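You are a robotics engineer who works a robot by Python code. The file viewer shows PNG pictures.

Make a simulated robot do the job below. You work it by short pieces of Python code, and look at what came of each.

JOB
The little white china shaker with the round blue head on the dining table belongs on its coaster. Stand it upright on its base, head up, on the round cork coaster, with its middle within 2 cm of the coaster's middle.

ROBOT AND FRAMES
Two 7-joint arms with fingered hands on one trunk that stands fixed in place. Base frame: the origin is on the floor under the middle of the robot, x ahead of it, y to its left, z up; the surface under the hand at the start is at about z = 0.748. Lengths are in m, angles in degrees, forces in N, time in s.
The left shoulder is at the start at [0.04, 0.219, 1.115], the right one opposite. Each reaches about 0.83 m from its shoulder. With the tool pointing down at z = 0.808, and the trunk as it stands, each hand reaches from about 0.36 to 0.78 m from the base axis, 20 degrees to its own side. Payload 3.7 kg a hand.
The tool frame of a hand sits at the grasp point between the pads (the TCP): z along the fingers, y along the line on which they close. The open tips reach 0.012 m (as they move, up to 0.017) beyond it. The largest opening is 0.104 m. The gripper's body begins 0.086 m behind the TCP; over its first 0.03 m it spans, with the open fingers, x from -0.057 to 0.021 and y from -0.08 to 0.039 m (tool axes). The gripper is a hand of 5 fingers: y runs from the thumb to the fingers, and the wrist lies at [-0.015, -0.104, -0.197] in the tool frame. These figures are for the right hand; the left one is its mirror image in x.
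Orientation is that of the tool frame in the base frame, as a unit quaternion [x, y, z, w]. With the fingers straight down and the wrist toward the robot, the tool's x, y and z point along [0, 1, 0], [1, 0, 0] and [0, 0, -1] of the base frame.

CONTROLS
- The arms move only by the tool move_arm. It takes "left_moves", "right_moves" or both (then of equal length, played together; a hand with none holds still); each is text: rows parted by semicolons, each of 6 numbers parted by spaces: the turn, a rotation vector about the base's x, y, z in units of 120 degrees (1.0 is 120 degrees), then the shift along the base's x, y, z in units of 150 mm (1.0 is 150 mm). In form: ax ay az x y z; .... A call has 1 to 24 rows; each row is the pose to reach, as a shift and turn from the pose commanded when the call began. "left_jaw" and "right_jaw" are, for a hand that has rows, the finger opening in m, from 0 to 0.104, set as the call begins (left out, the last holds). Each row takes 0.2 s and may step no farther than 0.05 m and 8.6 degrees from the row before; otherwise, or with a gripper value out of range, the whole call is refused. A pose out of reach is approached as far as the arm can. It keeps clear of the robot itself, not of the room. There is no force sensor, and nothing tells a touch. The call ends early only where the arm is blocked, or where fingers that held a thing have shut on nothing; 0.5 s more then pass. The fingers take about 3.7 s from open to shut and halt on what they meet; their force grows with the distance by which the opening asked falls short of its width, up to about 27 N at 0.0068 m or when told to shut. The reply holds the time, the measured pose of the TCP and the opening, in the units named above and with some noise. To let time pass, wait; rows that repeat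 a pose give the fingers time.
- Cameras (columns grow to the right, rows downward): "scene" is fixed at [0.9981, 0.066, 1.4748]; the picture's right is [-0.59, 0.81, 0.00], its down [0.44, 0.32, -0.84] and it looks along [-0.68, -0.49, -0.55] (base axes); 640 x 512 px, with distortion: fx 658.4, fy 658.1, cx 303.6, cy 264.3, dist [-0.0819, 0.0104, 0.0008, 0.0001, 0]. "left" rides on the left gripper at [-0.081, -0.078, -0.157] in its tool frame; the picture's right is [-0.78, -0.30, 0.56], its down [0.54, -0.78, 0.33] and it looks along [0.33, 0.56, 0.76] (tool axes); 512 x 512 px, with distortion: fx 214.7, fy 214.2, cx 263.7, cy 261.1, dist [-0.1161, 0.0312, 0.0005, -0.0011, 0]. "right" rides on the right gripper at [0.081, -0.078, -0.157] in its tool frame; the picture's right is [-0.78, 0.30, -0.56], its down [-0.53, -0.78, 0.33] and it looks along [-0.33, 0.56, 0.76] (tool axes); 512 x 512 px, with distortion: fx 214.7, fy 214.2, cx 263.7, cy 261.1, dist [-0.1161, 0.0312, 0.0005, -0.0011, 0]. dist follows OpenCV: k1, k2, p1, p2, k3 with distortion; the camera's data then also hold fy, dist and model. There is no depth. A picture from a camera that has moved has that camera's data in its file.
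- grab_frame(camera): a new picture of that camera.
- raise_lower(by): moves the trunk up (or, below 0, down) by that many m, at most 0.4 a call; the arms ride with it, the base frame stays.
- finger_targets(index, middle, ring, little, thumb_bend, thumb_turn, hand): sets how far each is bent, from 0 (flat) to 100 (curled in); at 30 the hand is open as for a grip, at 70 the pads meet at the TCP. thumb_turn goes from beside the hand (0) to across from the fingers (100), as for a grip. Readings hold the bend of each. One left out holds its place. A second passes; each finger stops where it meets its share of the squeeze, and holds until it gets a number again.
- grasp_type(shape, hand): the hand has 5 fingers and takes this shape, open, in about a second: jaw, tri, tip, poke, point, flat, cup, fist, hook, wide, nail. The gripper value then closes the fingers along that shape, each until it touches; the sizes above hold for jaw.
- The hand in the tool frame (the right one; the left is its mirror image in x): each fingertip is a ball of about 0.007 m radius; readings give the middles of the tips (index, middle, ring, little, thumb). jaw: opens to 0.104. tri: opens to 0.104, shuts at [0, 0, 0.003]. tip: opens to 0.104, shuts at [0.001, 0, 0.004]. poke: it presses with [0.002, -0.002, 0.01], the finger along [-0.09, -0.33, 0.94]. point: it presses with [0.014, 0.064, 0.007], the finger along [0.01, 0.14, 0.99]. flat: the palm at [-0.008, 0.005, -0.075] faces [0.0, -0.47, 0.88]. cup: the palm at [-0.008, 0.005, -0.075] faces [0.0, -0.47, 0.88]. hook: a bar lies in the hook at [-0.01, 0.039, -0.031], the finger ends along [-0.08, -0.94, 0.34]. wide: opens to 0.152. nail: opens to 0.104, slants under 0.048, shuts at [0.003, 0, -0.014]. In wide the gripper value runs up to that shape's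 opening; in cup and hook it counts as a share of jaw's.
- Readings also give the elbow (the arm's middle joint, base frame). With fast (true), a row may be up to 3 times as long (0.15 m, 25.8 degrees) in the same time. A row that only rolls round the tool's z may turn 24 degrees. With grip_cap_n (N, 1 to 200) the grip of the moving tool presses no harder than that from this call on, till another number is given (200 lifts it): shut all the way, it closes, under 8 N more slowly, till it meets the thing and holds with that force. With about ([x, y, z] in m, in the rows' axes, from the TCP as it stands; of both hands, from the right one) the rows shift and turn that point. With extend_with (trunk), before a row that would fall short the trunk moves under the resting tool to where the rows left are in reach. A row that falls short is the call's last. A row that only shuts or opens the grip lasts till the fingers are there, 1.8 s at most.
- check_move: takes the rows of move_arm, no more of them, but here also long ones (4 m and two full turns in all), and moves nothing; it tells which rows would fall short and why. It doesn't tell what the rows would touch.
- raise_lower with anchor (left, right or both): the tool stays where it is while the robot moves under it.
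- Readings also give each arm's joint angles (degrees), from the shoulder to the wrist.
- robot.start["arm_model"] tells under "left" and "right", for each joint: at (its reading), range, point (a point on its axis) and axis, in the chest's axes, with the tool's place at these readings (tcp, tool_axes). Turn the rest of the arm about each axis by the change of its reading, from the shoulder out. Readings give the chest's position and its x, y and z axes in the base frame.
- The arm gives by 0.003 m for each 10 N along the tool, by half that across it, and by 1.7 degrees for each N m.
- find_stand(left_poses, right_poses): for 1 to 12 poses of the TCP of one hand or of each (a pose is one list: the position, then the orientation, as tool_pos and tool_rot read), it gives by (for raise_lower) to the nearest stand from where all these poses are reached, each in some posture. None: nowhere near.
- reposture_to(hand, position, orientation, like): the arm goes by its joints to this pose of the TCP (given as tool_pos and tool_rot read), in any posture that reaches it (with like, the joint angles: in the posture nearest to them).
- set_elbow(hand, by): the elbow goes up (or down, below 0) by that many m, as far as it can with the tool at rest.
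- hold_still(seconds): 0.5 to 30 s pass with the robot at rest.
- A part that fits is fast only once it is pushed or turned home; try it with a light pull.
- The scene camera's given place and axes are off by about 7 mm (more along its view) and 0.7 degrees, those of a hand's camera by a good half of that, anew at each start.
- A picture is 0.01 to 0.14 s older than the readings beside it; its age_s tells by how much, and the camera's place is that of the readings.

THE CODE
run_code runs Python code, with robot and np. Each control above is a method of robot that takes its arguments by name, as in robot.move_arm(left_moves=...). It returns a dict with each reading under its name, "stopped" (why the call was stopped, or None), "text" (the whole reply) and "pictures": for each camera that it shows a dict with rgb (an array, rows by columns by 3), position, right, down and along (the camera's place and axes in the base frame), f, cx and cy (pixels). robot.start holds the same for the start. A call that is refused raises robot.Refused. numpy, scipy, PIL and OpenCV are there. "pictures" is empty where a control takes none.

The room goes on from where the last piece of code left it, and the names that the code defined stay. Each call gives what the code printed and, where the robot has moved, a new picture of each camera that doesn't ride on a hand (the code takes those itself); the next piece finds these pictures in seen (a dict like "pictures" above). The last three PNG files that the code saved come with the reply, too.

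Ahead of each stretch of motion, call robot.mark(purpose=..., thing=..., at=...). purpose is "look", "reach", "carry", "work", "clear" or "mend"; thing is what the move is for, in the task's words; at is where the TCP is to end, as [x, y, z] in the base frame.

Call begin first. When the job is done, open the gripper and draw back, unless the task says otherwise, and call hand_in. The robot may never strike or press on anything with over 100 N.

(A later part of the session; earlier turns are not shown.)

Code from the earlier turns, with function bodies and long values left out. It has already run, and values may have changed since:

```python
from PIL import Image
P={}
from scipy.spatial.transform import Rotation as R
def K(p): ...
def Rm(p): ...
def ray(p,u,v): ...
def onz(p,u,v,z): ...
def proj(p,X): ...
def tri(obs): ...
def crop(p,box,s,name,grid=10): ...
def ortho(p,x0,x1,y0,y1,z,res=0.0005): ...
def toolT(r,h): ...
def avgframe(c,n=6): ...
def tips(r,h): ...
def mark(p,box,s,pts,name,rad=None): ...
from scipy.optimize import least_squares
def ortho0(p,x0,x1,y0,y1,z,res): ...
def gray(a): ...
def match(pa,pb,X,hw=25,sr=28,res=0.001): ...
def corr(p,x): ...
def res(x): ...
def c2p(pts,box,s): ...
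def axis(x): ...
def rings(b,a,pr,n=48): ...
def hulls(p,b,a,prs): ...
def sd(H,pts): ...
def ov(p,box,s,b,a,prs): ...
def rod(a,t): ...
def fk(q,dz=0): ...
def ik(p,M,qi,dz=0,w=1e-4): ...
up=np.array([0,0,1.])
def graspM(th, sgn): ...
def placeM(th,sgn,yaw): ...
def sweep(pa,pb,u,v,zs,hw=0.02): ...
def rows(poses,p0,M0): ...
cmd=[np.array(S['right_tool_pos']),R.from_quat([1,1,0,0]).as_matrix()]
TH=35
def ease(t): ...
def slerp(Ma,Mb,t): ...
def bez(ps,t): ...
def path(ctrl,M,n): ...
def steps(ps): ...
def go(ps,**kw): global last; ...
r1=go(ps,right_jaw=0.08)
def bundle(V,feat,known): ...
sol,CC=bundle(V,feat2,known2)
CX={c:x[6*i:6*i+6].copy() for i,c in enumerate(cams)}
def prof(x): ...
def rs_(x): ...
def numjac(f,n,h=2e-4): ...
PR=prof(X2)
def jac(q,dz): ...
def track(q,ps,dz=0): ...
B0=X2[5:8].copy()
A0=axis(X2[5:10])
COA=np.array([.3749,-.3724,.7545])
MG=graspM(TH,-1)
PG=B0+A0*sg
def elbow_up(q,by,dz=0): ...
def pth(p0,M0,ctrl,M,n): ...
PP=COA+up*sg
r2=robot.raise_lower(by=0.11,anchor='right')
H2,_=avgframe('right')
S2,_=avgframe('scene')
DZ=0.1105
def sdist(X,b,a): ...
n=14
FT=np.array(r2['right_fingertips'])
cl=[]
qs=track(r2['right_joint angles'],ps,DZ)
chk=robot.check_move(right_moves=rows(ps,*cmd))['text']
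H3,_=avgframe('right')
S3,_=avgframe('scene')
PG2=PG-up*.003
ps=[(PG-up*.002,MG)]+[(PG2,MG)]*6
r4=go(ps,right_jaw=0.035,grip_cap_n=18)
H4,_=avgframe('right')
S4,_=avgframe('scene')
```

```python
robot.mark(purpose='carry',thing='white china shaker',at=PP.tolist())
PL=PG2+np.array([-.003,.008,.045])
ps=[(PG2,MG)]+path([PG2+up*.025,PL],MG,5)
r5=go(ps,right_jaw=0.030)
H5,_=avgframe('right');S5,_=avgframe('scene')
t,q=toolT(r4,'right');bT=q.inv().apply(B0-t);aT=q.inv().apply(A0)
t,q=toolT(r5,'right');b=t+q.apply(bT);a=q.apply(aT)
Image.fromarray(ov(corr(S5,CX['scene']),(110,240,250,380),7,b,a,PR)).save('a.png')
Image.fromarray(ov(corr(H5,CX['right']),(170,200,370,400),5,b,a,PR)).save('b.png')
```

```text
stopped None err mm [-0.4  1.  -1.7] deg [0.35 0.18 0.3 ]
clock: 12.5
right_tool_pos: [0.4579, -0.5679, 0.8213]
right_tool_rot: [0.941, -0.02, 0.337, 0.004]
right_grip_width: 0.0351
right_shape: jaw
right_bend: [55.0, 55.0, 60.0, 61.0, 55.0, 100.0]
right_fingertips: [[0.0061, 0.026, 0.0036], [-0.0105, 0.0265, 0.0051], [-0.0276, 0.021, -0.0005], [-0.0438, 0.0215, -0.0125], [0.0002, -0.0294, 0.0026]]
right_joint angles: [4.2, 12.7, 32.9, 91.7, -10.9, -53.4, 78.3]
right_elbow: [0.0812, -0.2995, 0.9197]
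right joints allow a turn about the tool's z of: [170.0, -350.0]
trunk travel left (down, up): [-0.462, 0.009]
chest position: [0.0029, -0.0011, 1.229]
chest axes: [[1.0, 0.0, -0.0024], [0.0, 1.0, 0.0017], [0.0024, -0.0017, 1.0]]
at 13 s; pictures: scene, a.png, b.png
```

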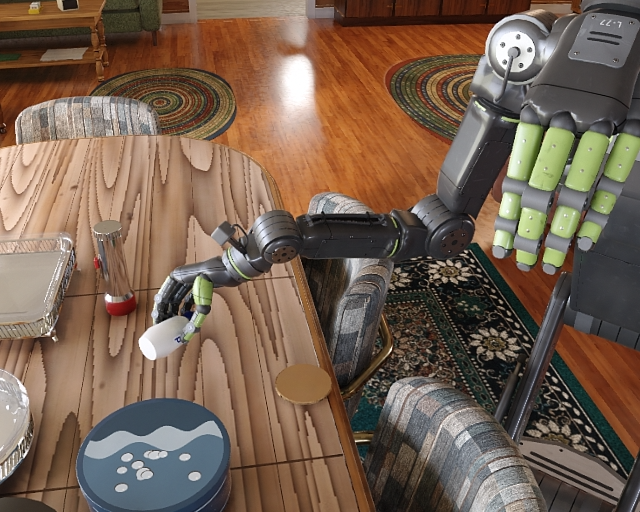

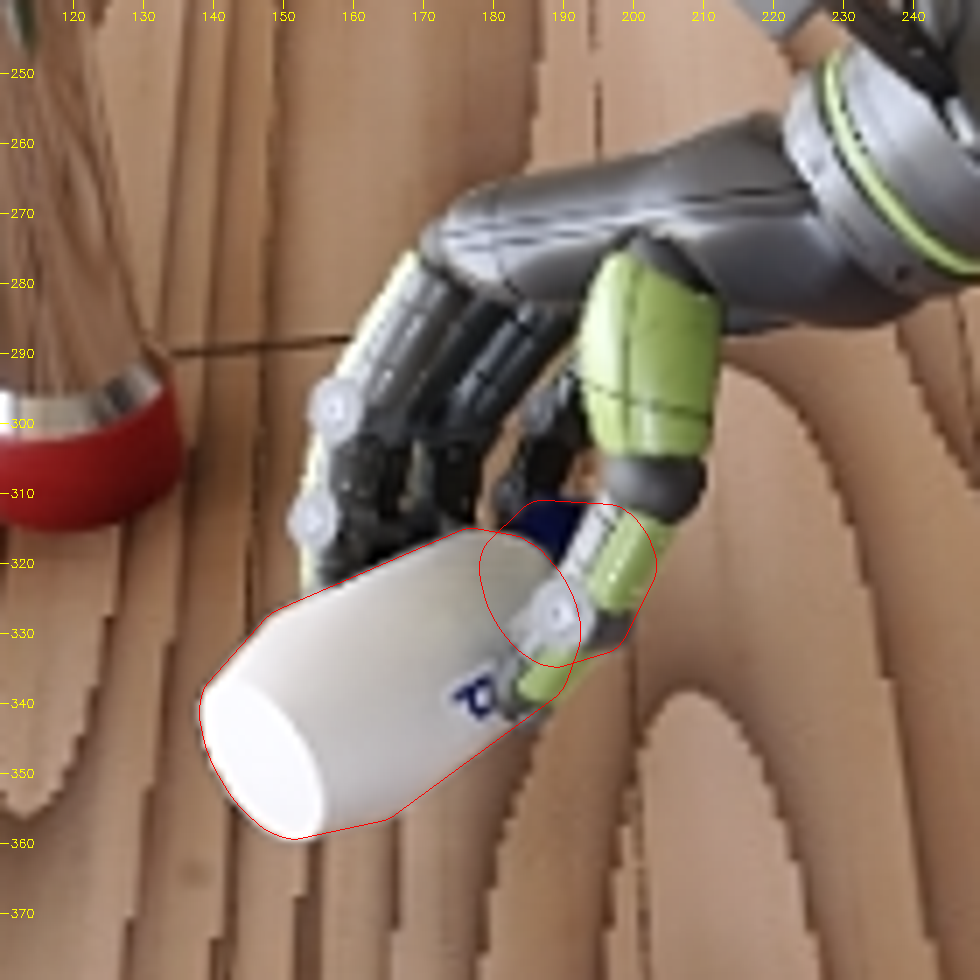

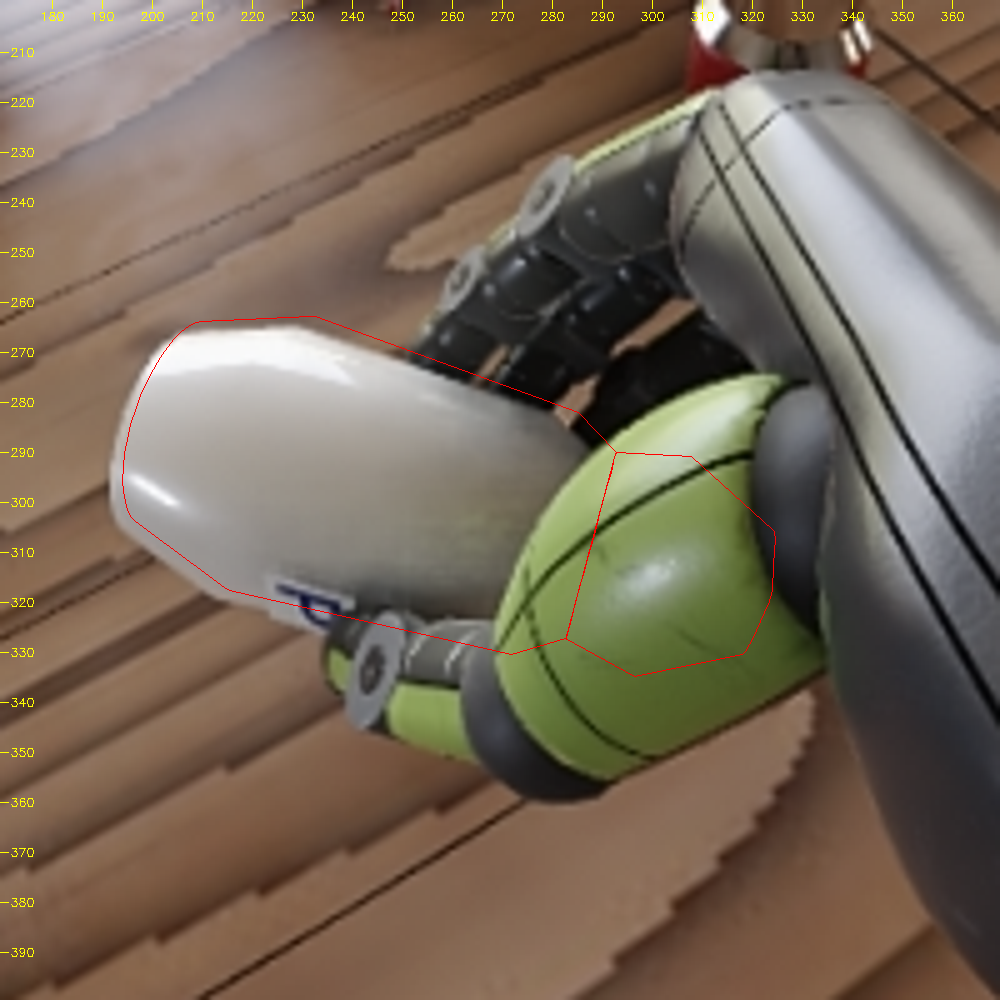

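```python
def align(M,aT):
    a=M@aT;ax=np.cross(a,up);return R.from_rotvec(ax/np.linalg.norm(ax)*np.arctan2(np.linalg.norm(ax),a@up)).as_matrix()@M
MP=align(placeM(TH,-1,-60),aT);PP=COA-MP@bT;PH=PP+up*.02
ps=path([cmd[0]+[-.01,.04,.04],PH+[.005,-.015,.05],PH],MP,20);print(steps(ps),PP)
qs=track(r5['right_joint angles'],ps,DZ)
ok=True
for (p,M),q in zip(ps,qs):
    pts=fk(q,DZ)[2];cam=p+M@[.081,-.078,-.157];low=np.vstack([rings(p+M@bT,M@aT,pr) for pr in PR])[:,2].min()
    print(np.round(q),'elb',np.round(pts[3],2),'wr',np.round(pts[5],2),'cam',np.round(cam,3),'low',round(low,3))
    ok&=pts[3][2]>.905 and cam[2]>.845 and low>.77
chk=robot.check_move(right_moves=rows(ps,*cmd))['text'];print(chk)
assert ok and chk.startswith('every')
robot.mark(purpose='carry',thing='white china shaker',at=PP.tolist())
r6=go(ps)
H6,_=avgframe('right');S6,_=avgframe('scene')
t,q=toolT(r6,'right');b=t+q.apply(bT);a=q.apply(aT)
Image.fromarray(np.hstack([ov(corr(S6,CX['scene']),(260,290,350,410),8,b,a,PR),crop(S6,(260,290,350,410),8,None)])).save('a.png')
Image.fromarray(ov(corr(H6,CX['right']),(120,200,370,400),5,b,a,PR)).save('b.png')
crop(H6,(180,250,300,340),10,'c.png');
```

```text
(np.float64(0.021563437001877933), np.float64(10.626494926809992)) [ 0.37304082 -0.36716118  0.80694587]
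[  4.  13.  33.  92. -11. -54.  78.] elb [ 0.08 -0.3   0.92] wr [ 0.33 -0.46  0.97] cam [ 0.424 -0.487  0.996] low 0.795
[  4.  14.  32.  93. -11. -54.  77.] elb [ 0.08 -0.3   0.92] wr [ 0.32 -0.45  0.97] cam [ 0.424 -0.479  0.996] low 0.797
[  2.  14.  30.  94. -12. -54.  75.] elb [ 0.07 -0.31  0.92] wr [ 0.32 -0.45  0.97] cam [ 0.424 -0.467  0.996] low 0.799
[  0.  15.  28.  97. -12. -53.  72.] elb [ 0.06 -0.31  0.92] wr [ 0.32 -0.44  0.97] cam [ 0.422 -0.45   0.995] low 0.802
[ -2.  16.  26.  99. -13. -53.  69.] elb [ 0.05 -0.32  0.92] wr [ 0.31 -0.43  0.97] cam [ 0.418 -0.429  0.992] low 0.805
[ -5.  18.  23. 103. -14. -53.  65.] elb [ 0.03 -0.32  0.93] wr [ 0.3  -0.42  0.98] cam [ 0.41  -0.405  0.988] low 0.808
[ -9.  20.  20. 106. -16. -53.  61.] elb [ 0.01 -0.33  0.93] wr [ 0.29 -0.4   0.98] cam [ 0.4   -0.379  0.981] low 0.811
[-12.  21.  17. 110. -18. -53.  57.] elb [-0.   -0.34  0.93] wr [ 0.28 -0.39  0.98] cam [ 0.385 -0.351  0.972] low 0.811
[-16.  24.  13. 113. -20. -52.  53.] elb [-0.02 -0.35  0.94] wr [ 0.27 -0.37  0.98] cam [ 0.368 -0.325  0.96 ] low 0.81
[-19.  26.  10. 117. -22. -52.  48.] elb [-0.03 -0.36  0.95] wr [ 0.26 -0.35  0.98] cam [ 0.348 -0.3    0.947] low 0.808
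[-21.  29.   6. 120. -25. -53.  44.] elb [-0.04 -0.37  0.96] wr [ 0.25 -0.34  0.98] cam [ 0.327 -0.279  0.933] low 0.805
[-24.  31.   2. 122. -27. -53.  39.] elb [-0.05 -0.38  0.97] wr [ 0.24 -0.32  0.98] cam [ 0.306 -0.263  0.919] low 0.801
[-25.  34.  -2. 123. -29. -53.  34.] elb [-0.05 -0.4   0.98] wr [ 0.23 -0.31  0.97] cam [ 0.285 -0.251  0.905] low 0.797
[-26.  37.  -5. 124. -30. -53.  29.] elb [-0.05 -0.41  0.99] wr [ 0.22 -0.3   0.97] cam [ 0.267 -0.245  0.892] low 0.793
[-26.  39.  -9. 124. -31. -53.  25.] elb [-0.05 -0.42  0.99] wr [ 0.21 -0.29  0.97] cam [ 0.251 -0.243  0.88 ] low 0.789
[-26.  42. -12. 124. -32. -53.  21.] elb [-0.05 -0.43  1.  ] wr [ 0.21 -0.29  0.96] cam [ 0.239 -0.244  0.87 ] low 0.784
[-25.  44. -14. 124. -32. -53.  17.] elb [-0.04 -0.43  1.01] wr [ 0.21 -0.29  0.96] cam [ 0.229 -0.247  0.862] low 0.781
[-25.  45. -16. 124. -32. -53.  15.] elb [-0.04 -0.44  1.01] wr [ 0.21 -0.29  0.96] cam [ 0.223 -0.25   0.856] low 0.777
[-24.  46. -17. 123. -32. -53.  13.] elb [-0.04 -0.44  1.01] wr [ 0.21 -0.29  0.95] cam [ 0.219 -0.253  0.852] low 0.775
[-24.  46. -18. 123. -32. -53.  12.] elb [-0.03 -0.44  1.01] wr [ 0.21 -0.29  0.95] cam [ 0.218 -0.254  0.851] low 0.774
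every row is in reach
right fingertips at the last pose, as now bent (base frame): [[0.395, -0.354, 0.819], [0.4, -0.363, 0.832], [0.398, -0.37, 0.848], [0.398, -0.37, 0.868], [0.349, -0.384, 0.825]]
Traceback (most recent call last):
  File "code19", line 15, in <module>
    r6=go(ps)
  File "code11", line 15, in go
    r=robot.move_arm(right_moves=rows(ps,*cmd),**kw);last=r
Refused: row 7 steps farther than a row can; nothing moved
at 13 s; pictures: scene
```

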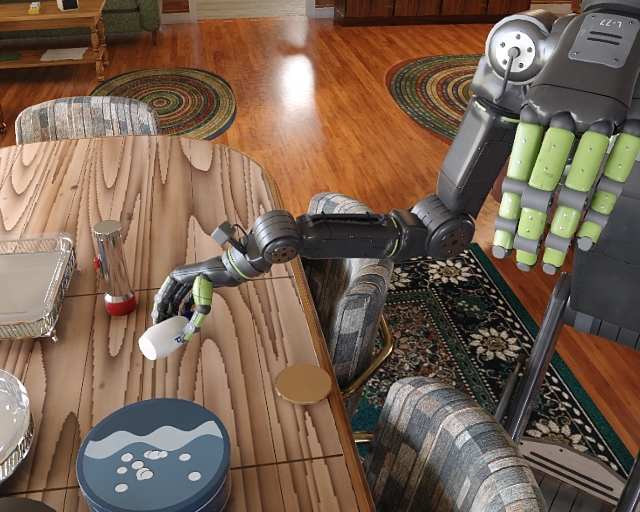

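```python
w=np.array([.15,.4,.7,.9]+[1]*16+[.9,.7,.4,.15]);ts=np.cumsum(w)/w.sum()
ps=[(bez([cmd[0],cmd[0]+[-.01,.04,.04],PH+[.005,-.015,.05],PH],t),slerp(cmd[1],MP,t)) for t in ts];print(steps(ps))
assert steps(ps)[1]<8.5
r6=go(ps)
H6,_=avgframe('right');S6,_=avgframe('scene')
t,q=toolT(r6,'right');b=t+q.apply(bT);a=q.apply(aT)
Image.fromarray(np.hstack([crop(S6,(260,290,350,410),8,None),ov(corr(S6,CX['scene']),(260,290,350,410),8,b,a,PR)])).save('a.png')
Image.fromarray(ov(corr(H6,CX['right']),(120,200,370,400),5,b,a,PR)).save('b.png')
crop(H6,(180,250,300,340),10,'c.png');
```

```text
(np.float64(0.014238988992320895), np.float64(7.002978682181987))
stopped None err mm [ 0.2  1.2 -0.1] deg [-0.08 -0.08  0.24]
clock: 17.8
right_tool_pos: [0.3732, -0.366, 0.8268]
right_tool_rot: [0.441, 0.769, -0.232, 0.401]
right_grip_width: 0.0348
right_shape: jaw
right_bend: [55.0, 56.0, 60.0, 62.0, 55.0, 100.0]
right_fingertips: [[0.0061, 0.026, 0.0036], [-0.0105, 0.0247, 0.0036], [-0.0286, 0.0201, -0.0003], [-0.0431, 0.0194, -0.0135], [-0.0001, -0.0298, 0.0036]]
right_joint angles: [-24.4, 45.5, -17.9, 122.8, -32.6, -52.6, 12.5]
right_elbow: [-0.0377, -0.4408, 1.0103]
right joints allow a turn about the tool's z of: [130.0, -220.0]
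trunk travel left (down, up): [-0.462, 0.009]
chest position: [0.0021, -0.0019, 1.2298]
chest axes: [[1.0, 0.0, -0.0018], [0.0, 1.0, 0.0017], [0.0018, -0.0017, 1.0]]
at 18 s; pictures: scene, a.png, b.png, c.png
```

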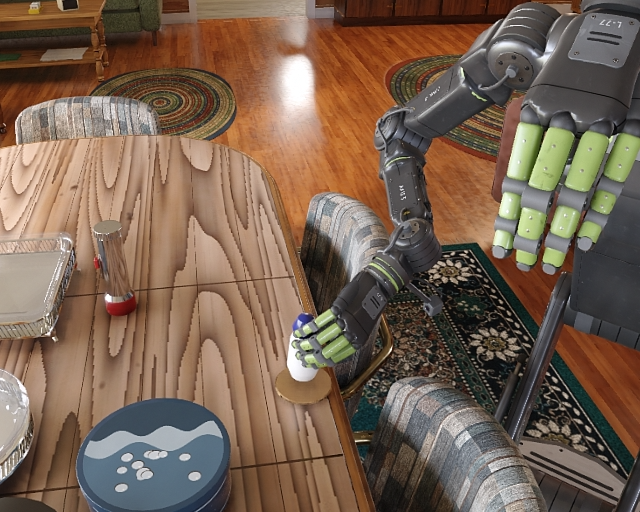

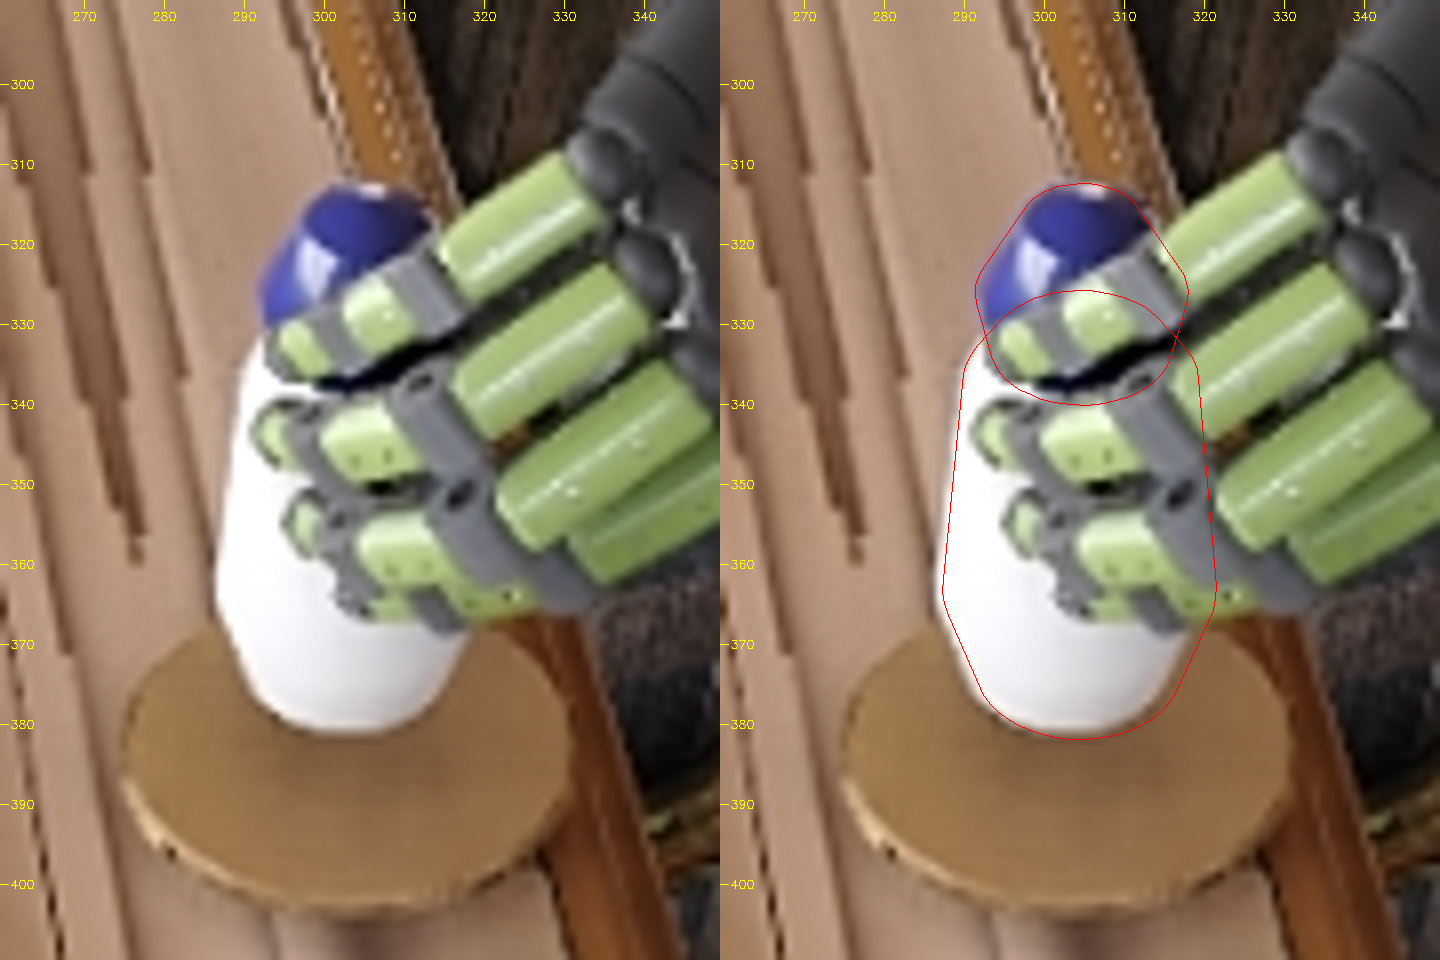

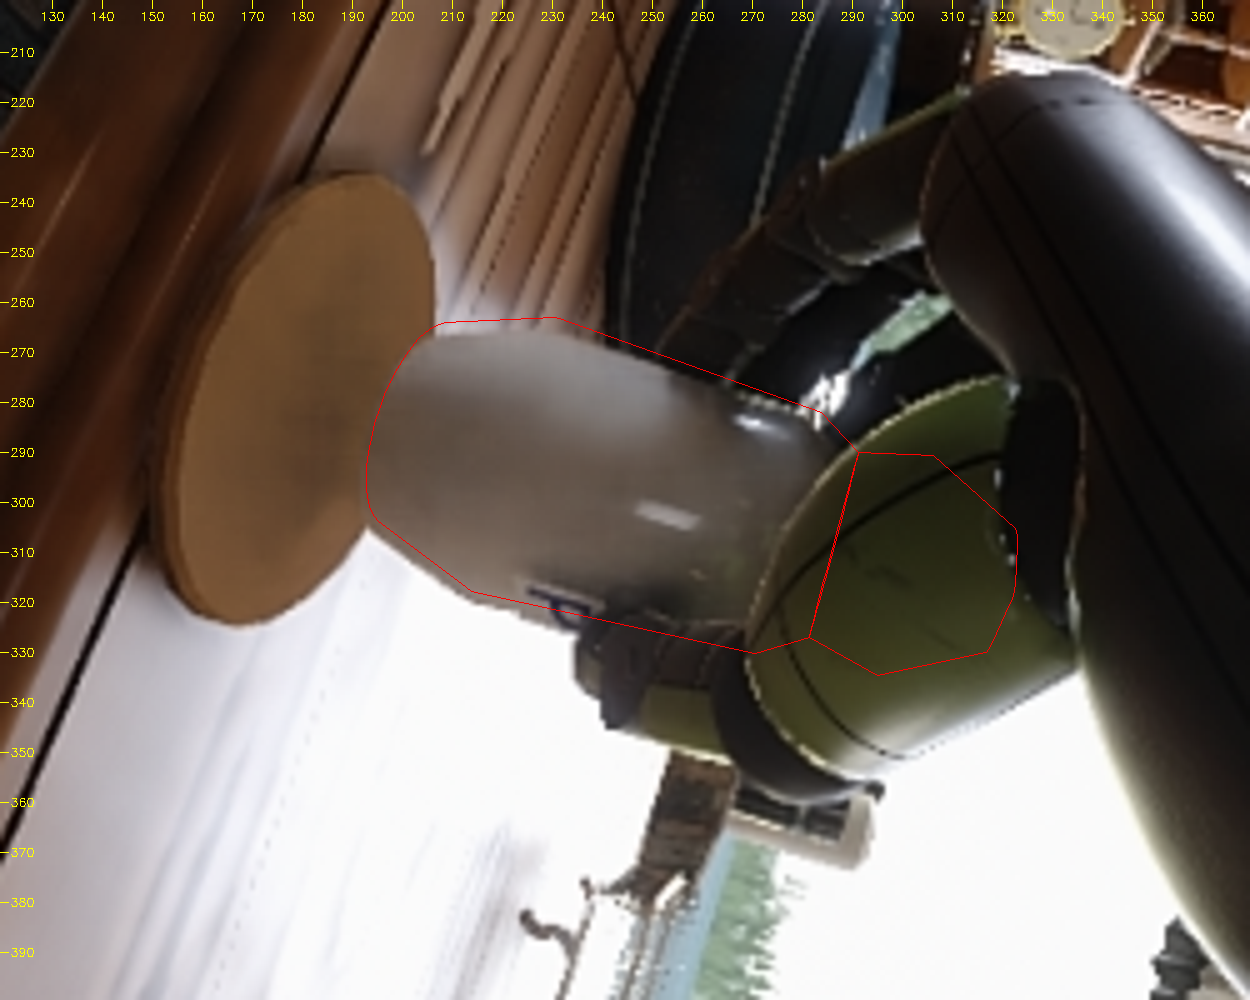

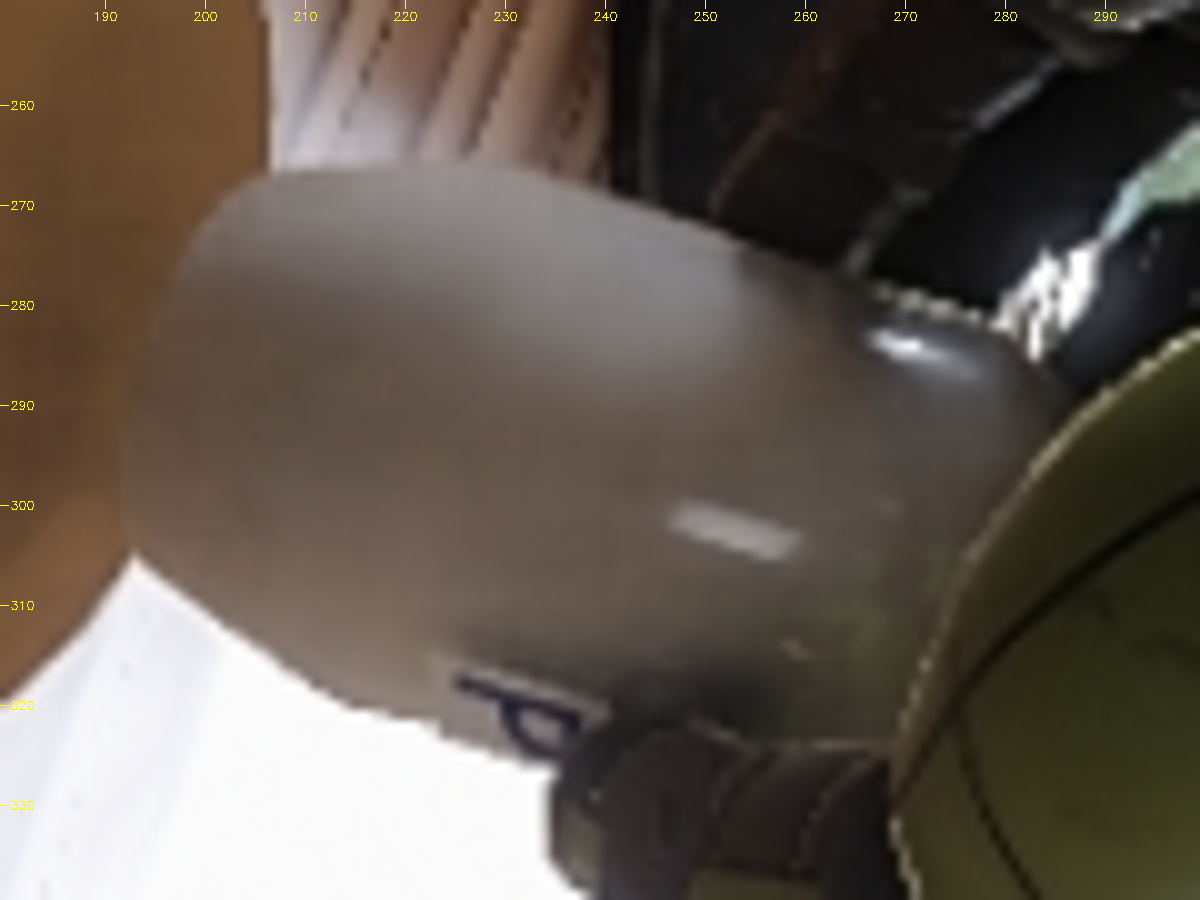

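```python
cs=corr(S6,CX['scene']);ch=corr(H6,CX['right'])
s6=c2p([(425,205),(395,186),(355,183),(320,192),(300,218),(275,255),(259,288),(264,325),(245,375),(236,440),(225,520),(217,585),(222,625),(238,665),(258,705),(300,728),(350,735),(400,725),(440,695),(462,650)],(260,290),8)
h6=c2p([(135,552),(124,500),(124,450),(135,385),(155,320),(180,262),(212,208),(255,176),(330,168),(400,162),(480,161),(550,174),(640,203),(730,233),(820,265),(920,300),(990,328),(1040,368),(200,603),(270,658),(335,702),(400,720)],(180,250),10)
def ax2(x): v=np.array([x[3],x[4],1]);return v/np.linalg.norm(v)
def f6(x): return np.r_[sd(hulls(cs,x[:3],ax2(x),PR),s6),sd(hulls(ch,x[:3],ax2(x),PR),h6)]
s=least_squares(f6,np.r_[b,0,0],jac=numjac(f6,5));b6=s.x[:3];a6=ax2(s.x);print(b6,np.degrees(s.x[3:]),np.round(s.fun,1))
ck=c2p([(350,172),(395,188),(425,235),(436,290),(365,530),(330,575),(290,608),(240,626),(195,615),(163,580),(150,520),(153,440),(175,360),(208,285),(250,220),(300,183)],(120,200),5)
cs0=c2p([(122,385),(140,305),(200,225),(300,165),(460,140),(620,170),(730,235),(785,305),(802,380),(785,470),(730,545),(620,610),(470,638),(330,618),(210,548),(140,460)],(265,352),12)
cr0=c2p([(450,128),(560,150),(670,220),(725,310),(738,400),(715,510),(640,610),(520,678),(400,703),(280,680),(170,595),(122,470),(140,345),(215,222),(330,150)],(100,290),12)
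def fc(x):
    pr=[[(-x[4],x[3]),(0,x[3])]]
    return np.r_[sd(hulls(ch,x[:3],up,pr),ck),sd(hulls(cs,x[:3],up,pr),cs0),sd(hulls(CC['right'],x[:3],up,pr),cr0)]
s=least_squares(fc,np.r_[COA,.045,.004],jac=numjac(fc,5));print(s.x,np.round(s.fun,1));CO=s.x
print('gap',b6-CO[:3])
```

```text
[ 0.37544861 -0.37435389  0.77351446] [-1.48804417  1.58932013] [-0.1  0.   0.1 -0.3 -0.1  0.2 -0.  -0.3  0.3  0.3  0.4  0.5 -0.3 -0.2
 -0.4  0.   0.2  0.3  0.1  0.2 -0.3  0.2  0.2  0.3  0.2  0.  -0.5 -0.2
  0.1 -0.   0.4  0.  -0.2 -0.4 -0.3 -0.3  0.   0.8  0.1 -0.1  0.1 -0.3]
[ 0.37534583 -0.37315166  0.75302842  0.04470318  0.00339674] [-0.2  0.2  0.3 -0.2 -0.   0.2  0.6  0.4 -0.2 -0.4  0.1  0.1  0.3  0.
 -1.  -0.5 -0.1 -0.2 -0.5 -0.8 -0.4 -0.1  0.2  0.3  0.5  0.7  0.5  0.4
  0.2  0.2  0.8  0.5 -0.4 -0.1 -0.3 -0.3 -0.2 -0.4 -0.1  0.5  0.1  0.
 -0.1  0.   0.1 -0.5 -0.5]
gap [ 0.00010278 -0.00120223  0.02048604]
at 18 s; pictures: none, as the robot has not moved
```

```python
bC=cmd[1].T@(b6-cmd[0]);aC=cmd[1].T@a6
MP2=align(cmd[1],aC);PP2=CO[:3]-up*.0008-MP2@bC
ps=[(cmd[0]+(PP2-cmd[0])*t,slerp(cmd[1],MP2,min(1,t*1.3))) for t in (.12,.35,.6,.8,.92,.98,1)];print(steps(ps),PP2)
robot.mark(purpose='carry',thing='white china shaker',at=PP2.tolist())
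r7=go(ps)
H7,_=avgframe('right');S7,_=avgframe('scene')
Image.fromarray(ov(corr(S7,CX['scene']),(260,290,350,410),8,CO[:3],up,PR)).save('a.png')
Image.fromarray(ov(corr(H7,CX['right']),(120,200,370,400),5,CO[:3],up,PR)).save('b.png')
crop(H7,(180,250,300,340),10,'c.png');
```

```text
(np.float64(0.005275976156187072), np.float64(0.7072507713283)) [ 0.37432812 -0.36744364  0.80588316]
stopped None err mm [-0.8 -1.   2.3] deg [-0.24 -0.14  0.25]
clock: 19.2
right_tool_pos: [0.3735, -0.3684, 0.8082]
right_tool_rot: [0.443, 0.777, -0.228, 0.386]
right_grip_width: 0.0353
right_shape: jaw
right_bend: [56.0, 56.0, 60.0, 62.0, 55.0, 100.0]
right_fingertips: [[0.0065, 0.025, 0.0034], [-0.0119, 0.0245, 0.0043], [-0.027, 0.0199, -0.0002], [-0.0431, 0.0194, -0.0135], [-0.0001, -0.0298, 0.0036]]
right_joint angles: [-23.3, 44.7, -18.6, 119.4, -31.5, -50.4, 13.0]
right_elbow: [-0.0355, -0.4367, 1.0058]
right joints allow a turn about the tool's z of: [130.0, -230.0]
trunk travel left (down, up): [-0.462, 0.009]
chest position: [0.0022, -0.0018, 1.2305]
chest axes: [[1.0, 0.0, -0.0013], [0.0, 1.0, 0.0014], [0.0013, -0.0014, 1.0]]
at 19 s; pictures: scene, a.png, b.png, c.png
```

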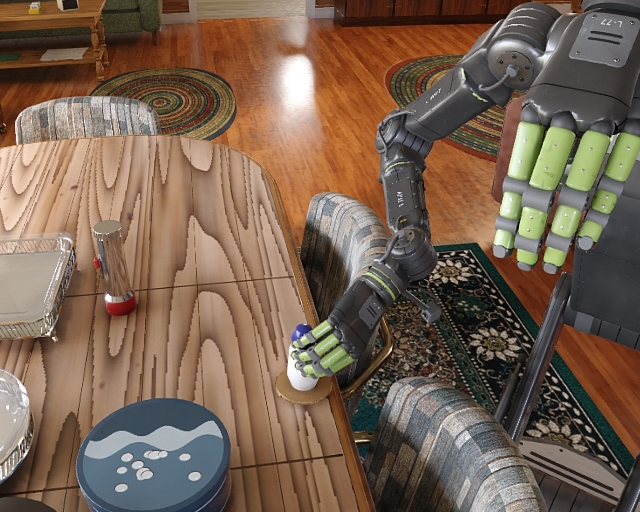

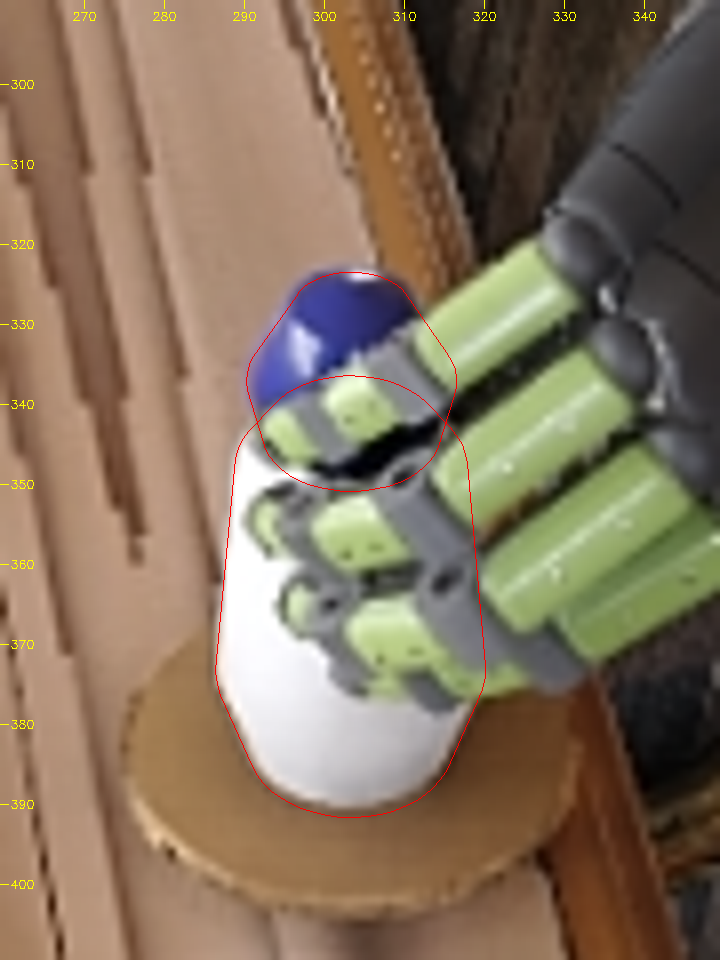

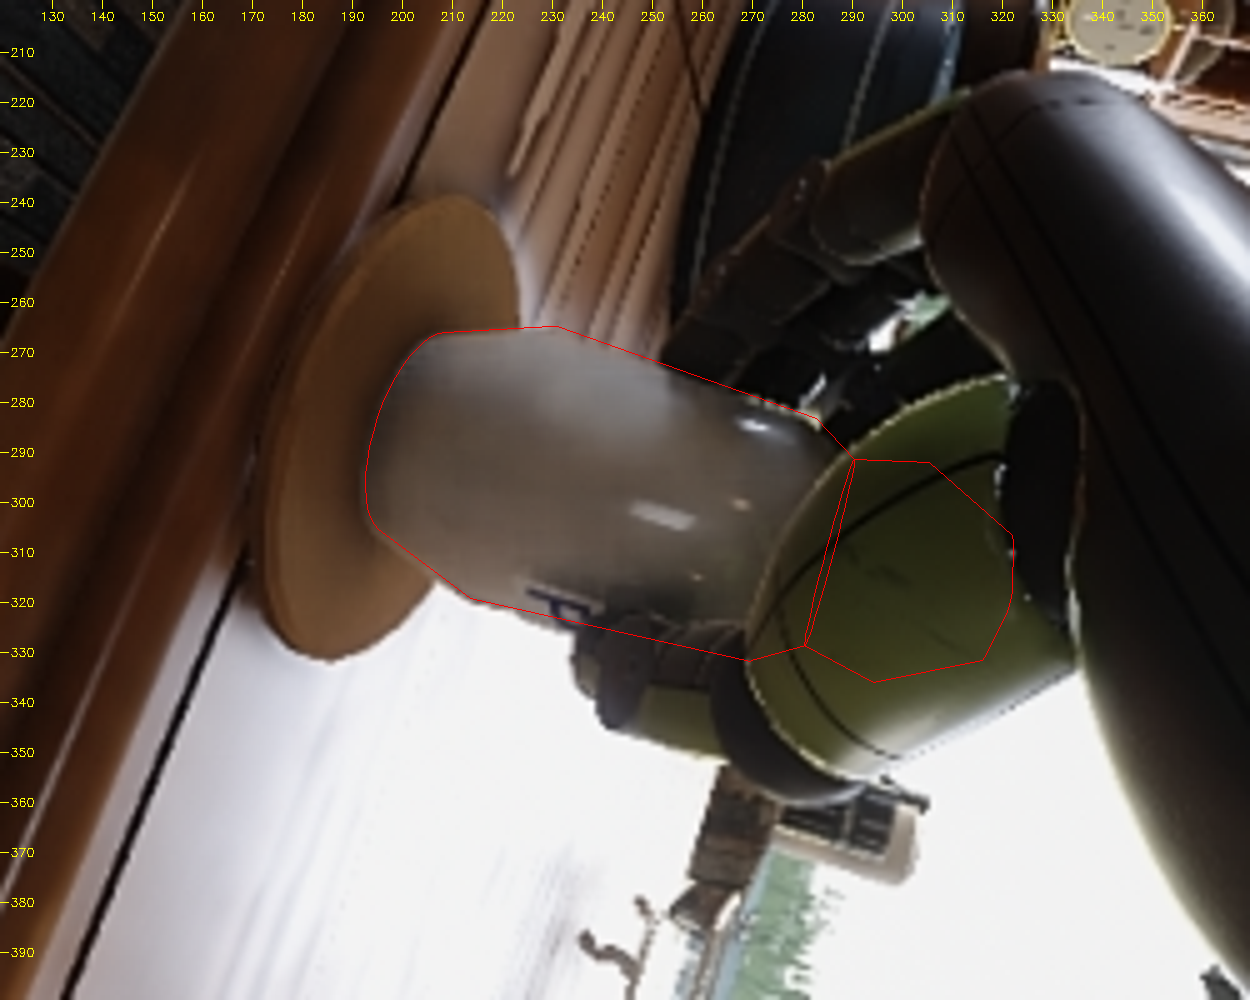

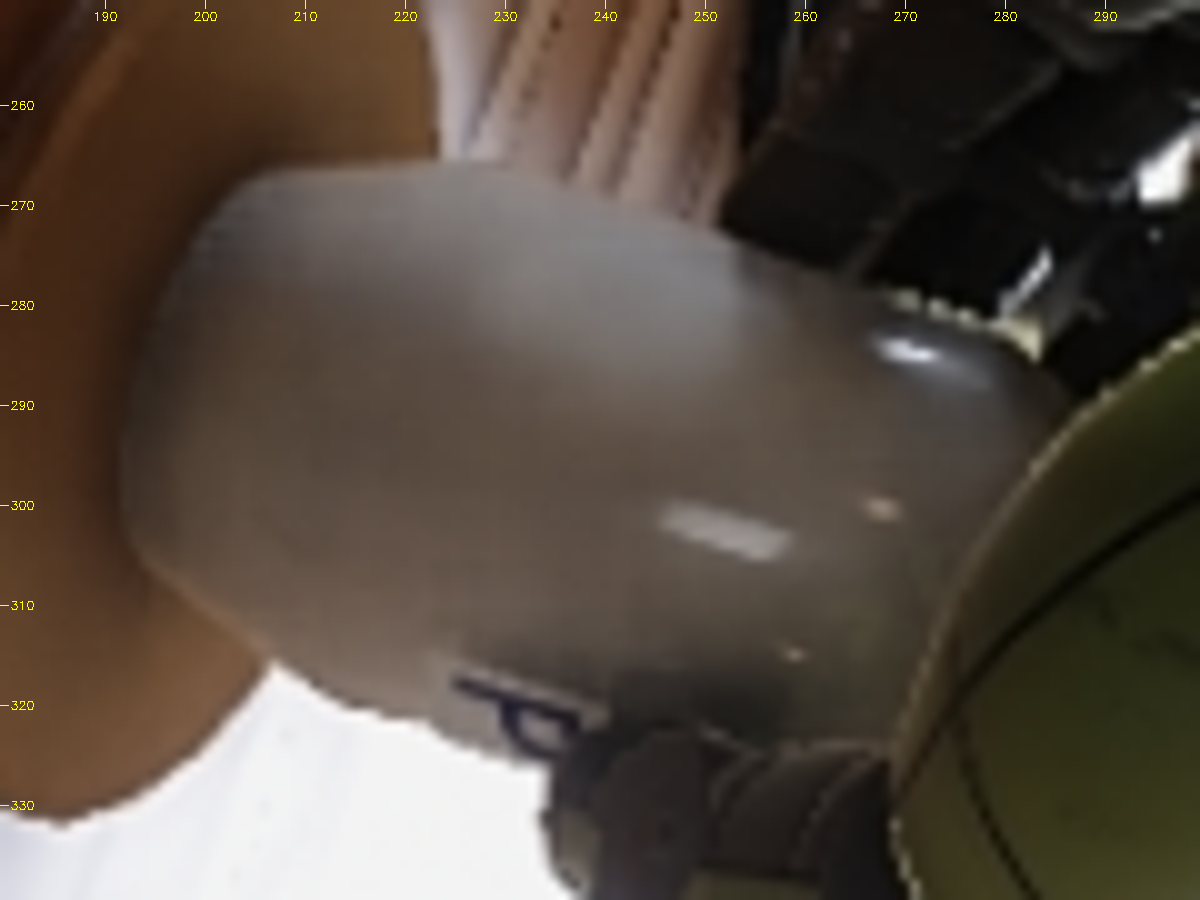

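```python
h=cmd[1][:,2]*[1,1,0];h/=np.linalg.norm(h)
MR=R.from_euler('z',20,degrees=True).as_matrix()@cmd[1]
PRT=cmd[0]+up*.135-h*.035
robot.mark(purpose='clear',thing='white china shaker',at=PRT.tolist())
r8=go([(cmd[0].copy(),cmd[1].copy())],right_jaw=0.085)
H8,_=avgframe('right');S8,_=avgframe('scene')
Image.fromarray(ov(corr(S8,CX['scene']),(260,290,350,410),8,CO[:3],up,PR)).save('a.png')
Image.fromarray(ov(corr(H8,CX['right']),(120,200,370,400),5,CO[:3],up,PR)).save('b.png')
FT=np.array(r8['right_fingertips'])
for yw,dz,bk in [(0,.12,.02),(20,.135,.035),(30,.14,.04),(40,.14,.04)]:
    MR=R.from_euler('z',yw,degrees=True).as_matrix()@cmd[1];h2=R.from_euler('z',yw,degrees=True).apply(h)
    PRT=cmd[0]+up*dz-h2*bk
    ps=path([cmd[0]+up*.04-h*.025,PRT],MR,10)
    qs=track(r8['right_joint angles'],ps,DZ)
    print(yw,np.round([(sdist(p+FT@M.T,CO[:3],up)-.007).min()*1000 for p,M in ps]),np.round(qs[-1]),round(max(q[3] for q in qs)),np.round(fk(qs[-1],DZ)[2][3],2),robot.check_move(right_moves=rows(ps,*cmd))['text'].split('\n')[0])
```

```text
stopped None err mm [-0.7 -1.1 -0.5] deg [-0.38 -0.06  0.3 ]
clock: 20.6
right_tool_pos: [0.3736, -0.3685, 0.8054]
right_tool_rot: [0.442, 0.777, -0.229, 0.386]
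right_grip_width: 0.0839
right_shape: jaw
right_bend: [37.0, 37.0, 37.0, 38.0, 38.0, 98.0]
right_fingertips: [[0.0054, 0.0499, 0.004], [-0.0105, 0.0499, 0.0035], [-0.0261, 0.0502, 0.0011], [-0.0422, 0.0503, -0.0161], [-0.0002, -0.0514, 0.003]]
right_joint angles: [-23.3, 44.6, -18.7, 119.1, -31.5, -50.2, 13.1]
right_elbow: [-0.0349, -0.4367, 1.0068]
right joints allow a turn about the tool's z of: [130.0, -230.0]
trunk travel left (down, up): [-0.462, 0.009]
chest position: [0.0027, -0.0021, 1.2304]
chest axes: [[1.0, 0.0, -0.0017], [0.0, 1.0, 0.0016], [0.0017, -0.0016, 1.0]]
0 [19. 20. 22. 26. 28. 37. 46. 55. 63. 66.] [-22.  54. -12. 142. -15. -70.   4.] 142 [-0.01 -0.47  1.04] every row is in reach
20 [19. 20. 21. 26. 29. 40. 53. 68. 79. 84.] [-61.  71.  20. 144. -14. -43.  14.] 144 [-0.03 -0.52  1.16] every row is in reach
30 [19. 20. 21. 25. 29. 41. 56. 72. 85. 90.] [-81.  69.  40. 142. -11. -25.  10.] 142 [-0.06 -0.52  1.19] every row is in reach
40 [19. 20. 21. 25. 29. 40. 55. 72. 85. 89.] [-94.  68.  54. 137. -14.  -8.  12.] 137 [-0.06 -0.52  1.22] every row is in reach
at 21 s; pictures: scene, a.png, b.png
```

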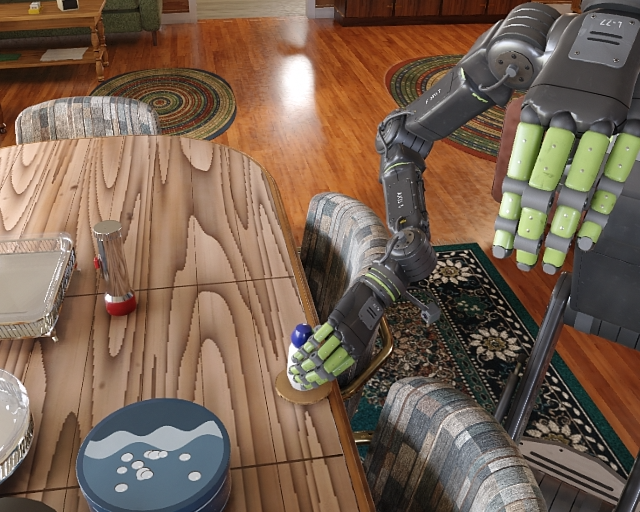

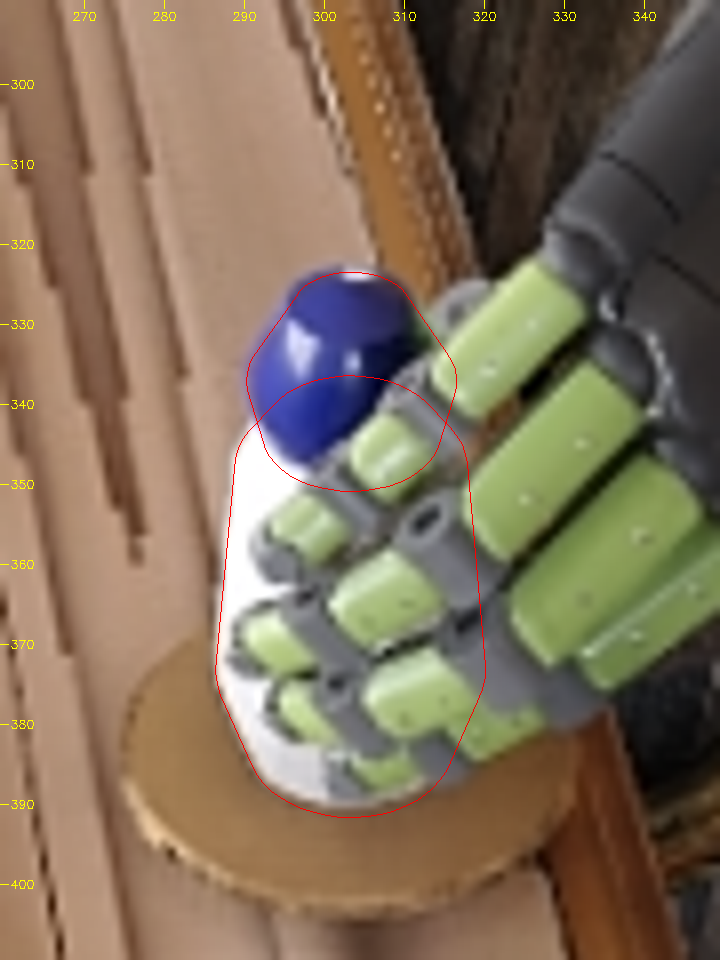

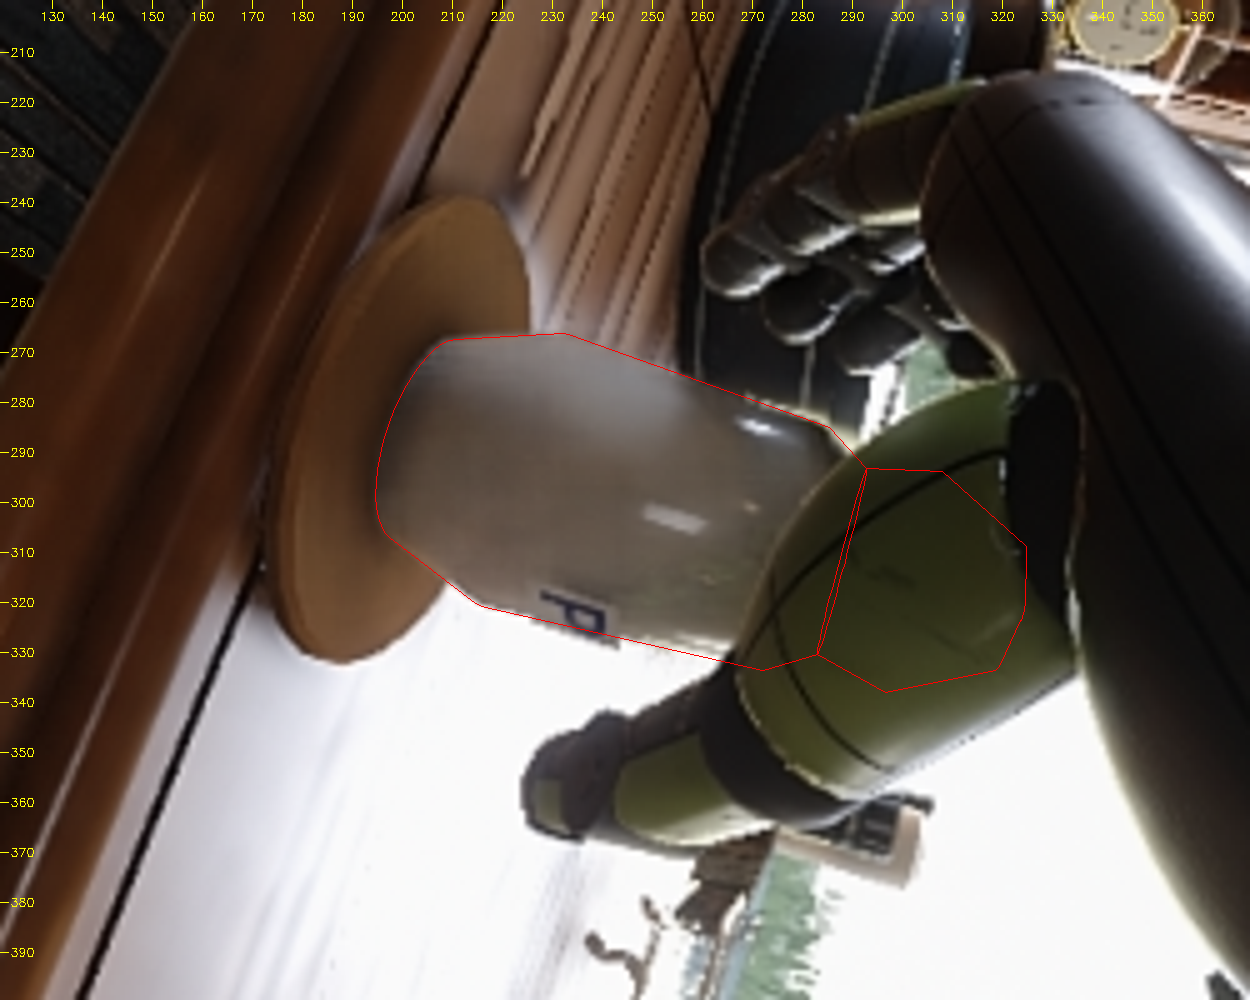

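```python
MR=slerp(cmd[1],MG,.4);PRT=cmd[0]+up*.19+np.array([0.015,-0.02,0])
n=12
ps=[(bez([cmd[0],cmd[0]+up*.05-h*.025,cmd[0]+up*.12-h*.01,PRT],ease(i/n)),slerp(cmd[1],MR,ease(max(0,(i-2)/(n-2))))) for i in range(1,n+1)]
qs=track(r8['right_joint angles'],ps,DZ)
cl=np.round([(sdist(p+FT@M.T,CO[:3],up)-.007).min()*1000 for p,M in ps])
chk=robot.check_move(right_moves=rows(ps,*cmd))['text']
print(steps(ps),cl,np.round(qs[-1]),round(max(q[3] for q in qs)),np.round([fk(q,DZ)[2][3][2] for q in qs],2),chk)
assert chk.startswith('every') and cl.min()>=17 and steps(ps)[1]<8.55 and max(q[3] for q in qs)<141
robot.mark(purpose='clear',thing='white china shaker',at=PRT.tolist())
r9=go(ps,right_jaw=0.104)
H9,_=avgframe('right');S9,_=avgframe('scene')
Image.fromarray(np.hstack([crop(S9,(260,300,350,410),8,None),ov(corr(S9,CX['scene']),(260,300,350,410),8,CO[:3],up,PR)])).save('a.png')
Image.fromarray(ov(corr(H9,CX['right']),(0,100,400,512),3,CO[:3],up,PR)).save('b.png')
Image.fromarray(np.clip(np.abs(S9['rgb'].astype(float)-P['scene']['rgb'])*4,0,255).astype('u1')).save('c.png')
```

```text
(np.float64(0.025084485817597736), np.float64(8.389565607228322)) [ 19.  20.  22.  26.  30.  39.  49.  62.  77.  90.  99. 102.] [-12.  34.   6. 144. -11. -83.  28.] 144 [1.01 1.01 1.01 1.01 1.01 1.   1.   0.99 0.98 0.97 0.97 0.96] every row is in reach
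right fingertips at the last pose, as now bent (base frame): [[0.435, -0.397, 1.013], [0.428, -0.412, 1.018], [0.421, -0.424, 1.025], [0.409, -0.431, 1.044], [0.346, -0.376, 0.97]]
Traceback (most recent call last):
  File "code24", line 9, in <module>
    assert chk.startswith('every') and cl.min()>=17 and steps(ps)[1]<8.55 and max(q[3] for q in qs)<141
           ^^^^^^^^^^^^^^^^^^^^^^^^^^^^^^^^^^^^^^^^^^^^^^^^^^^^^^^^^^^^^^^^^^^^^^^^^^^^^^^^^^^^^^^^^^^^
AssertionError
at 21 s; pictures: scene
```

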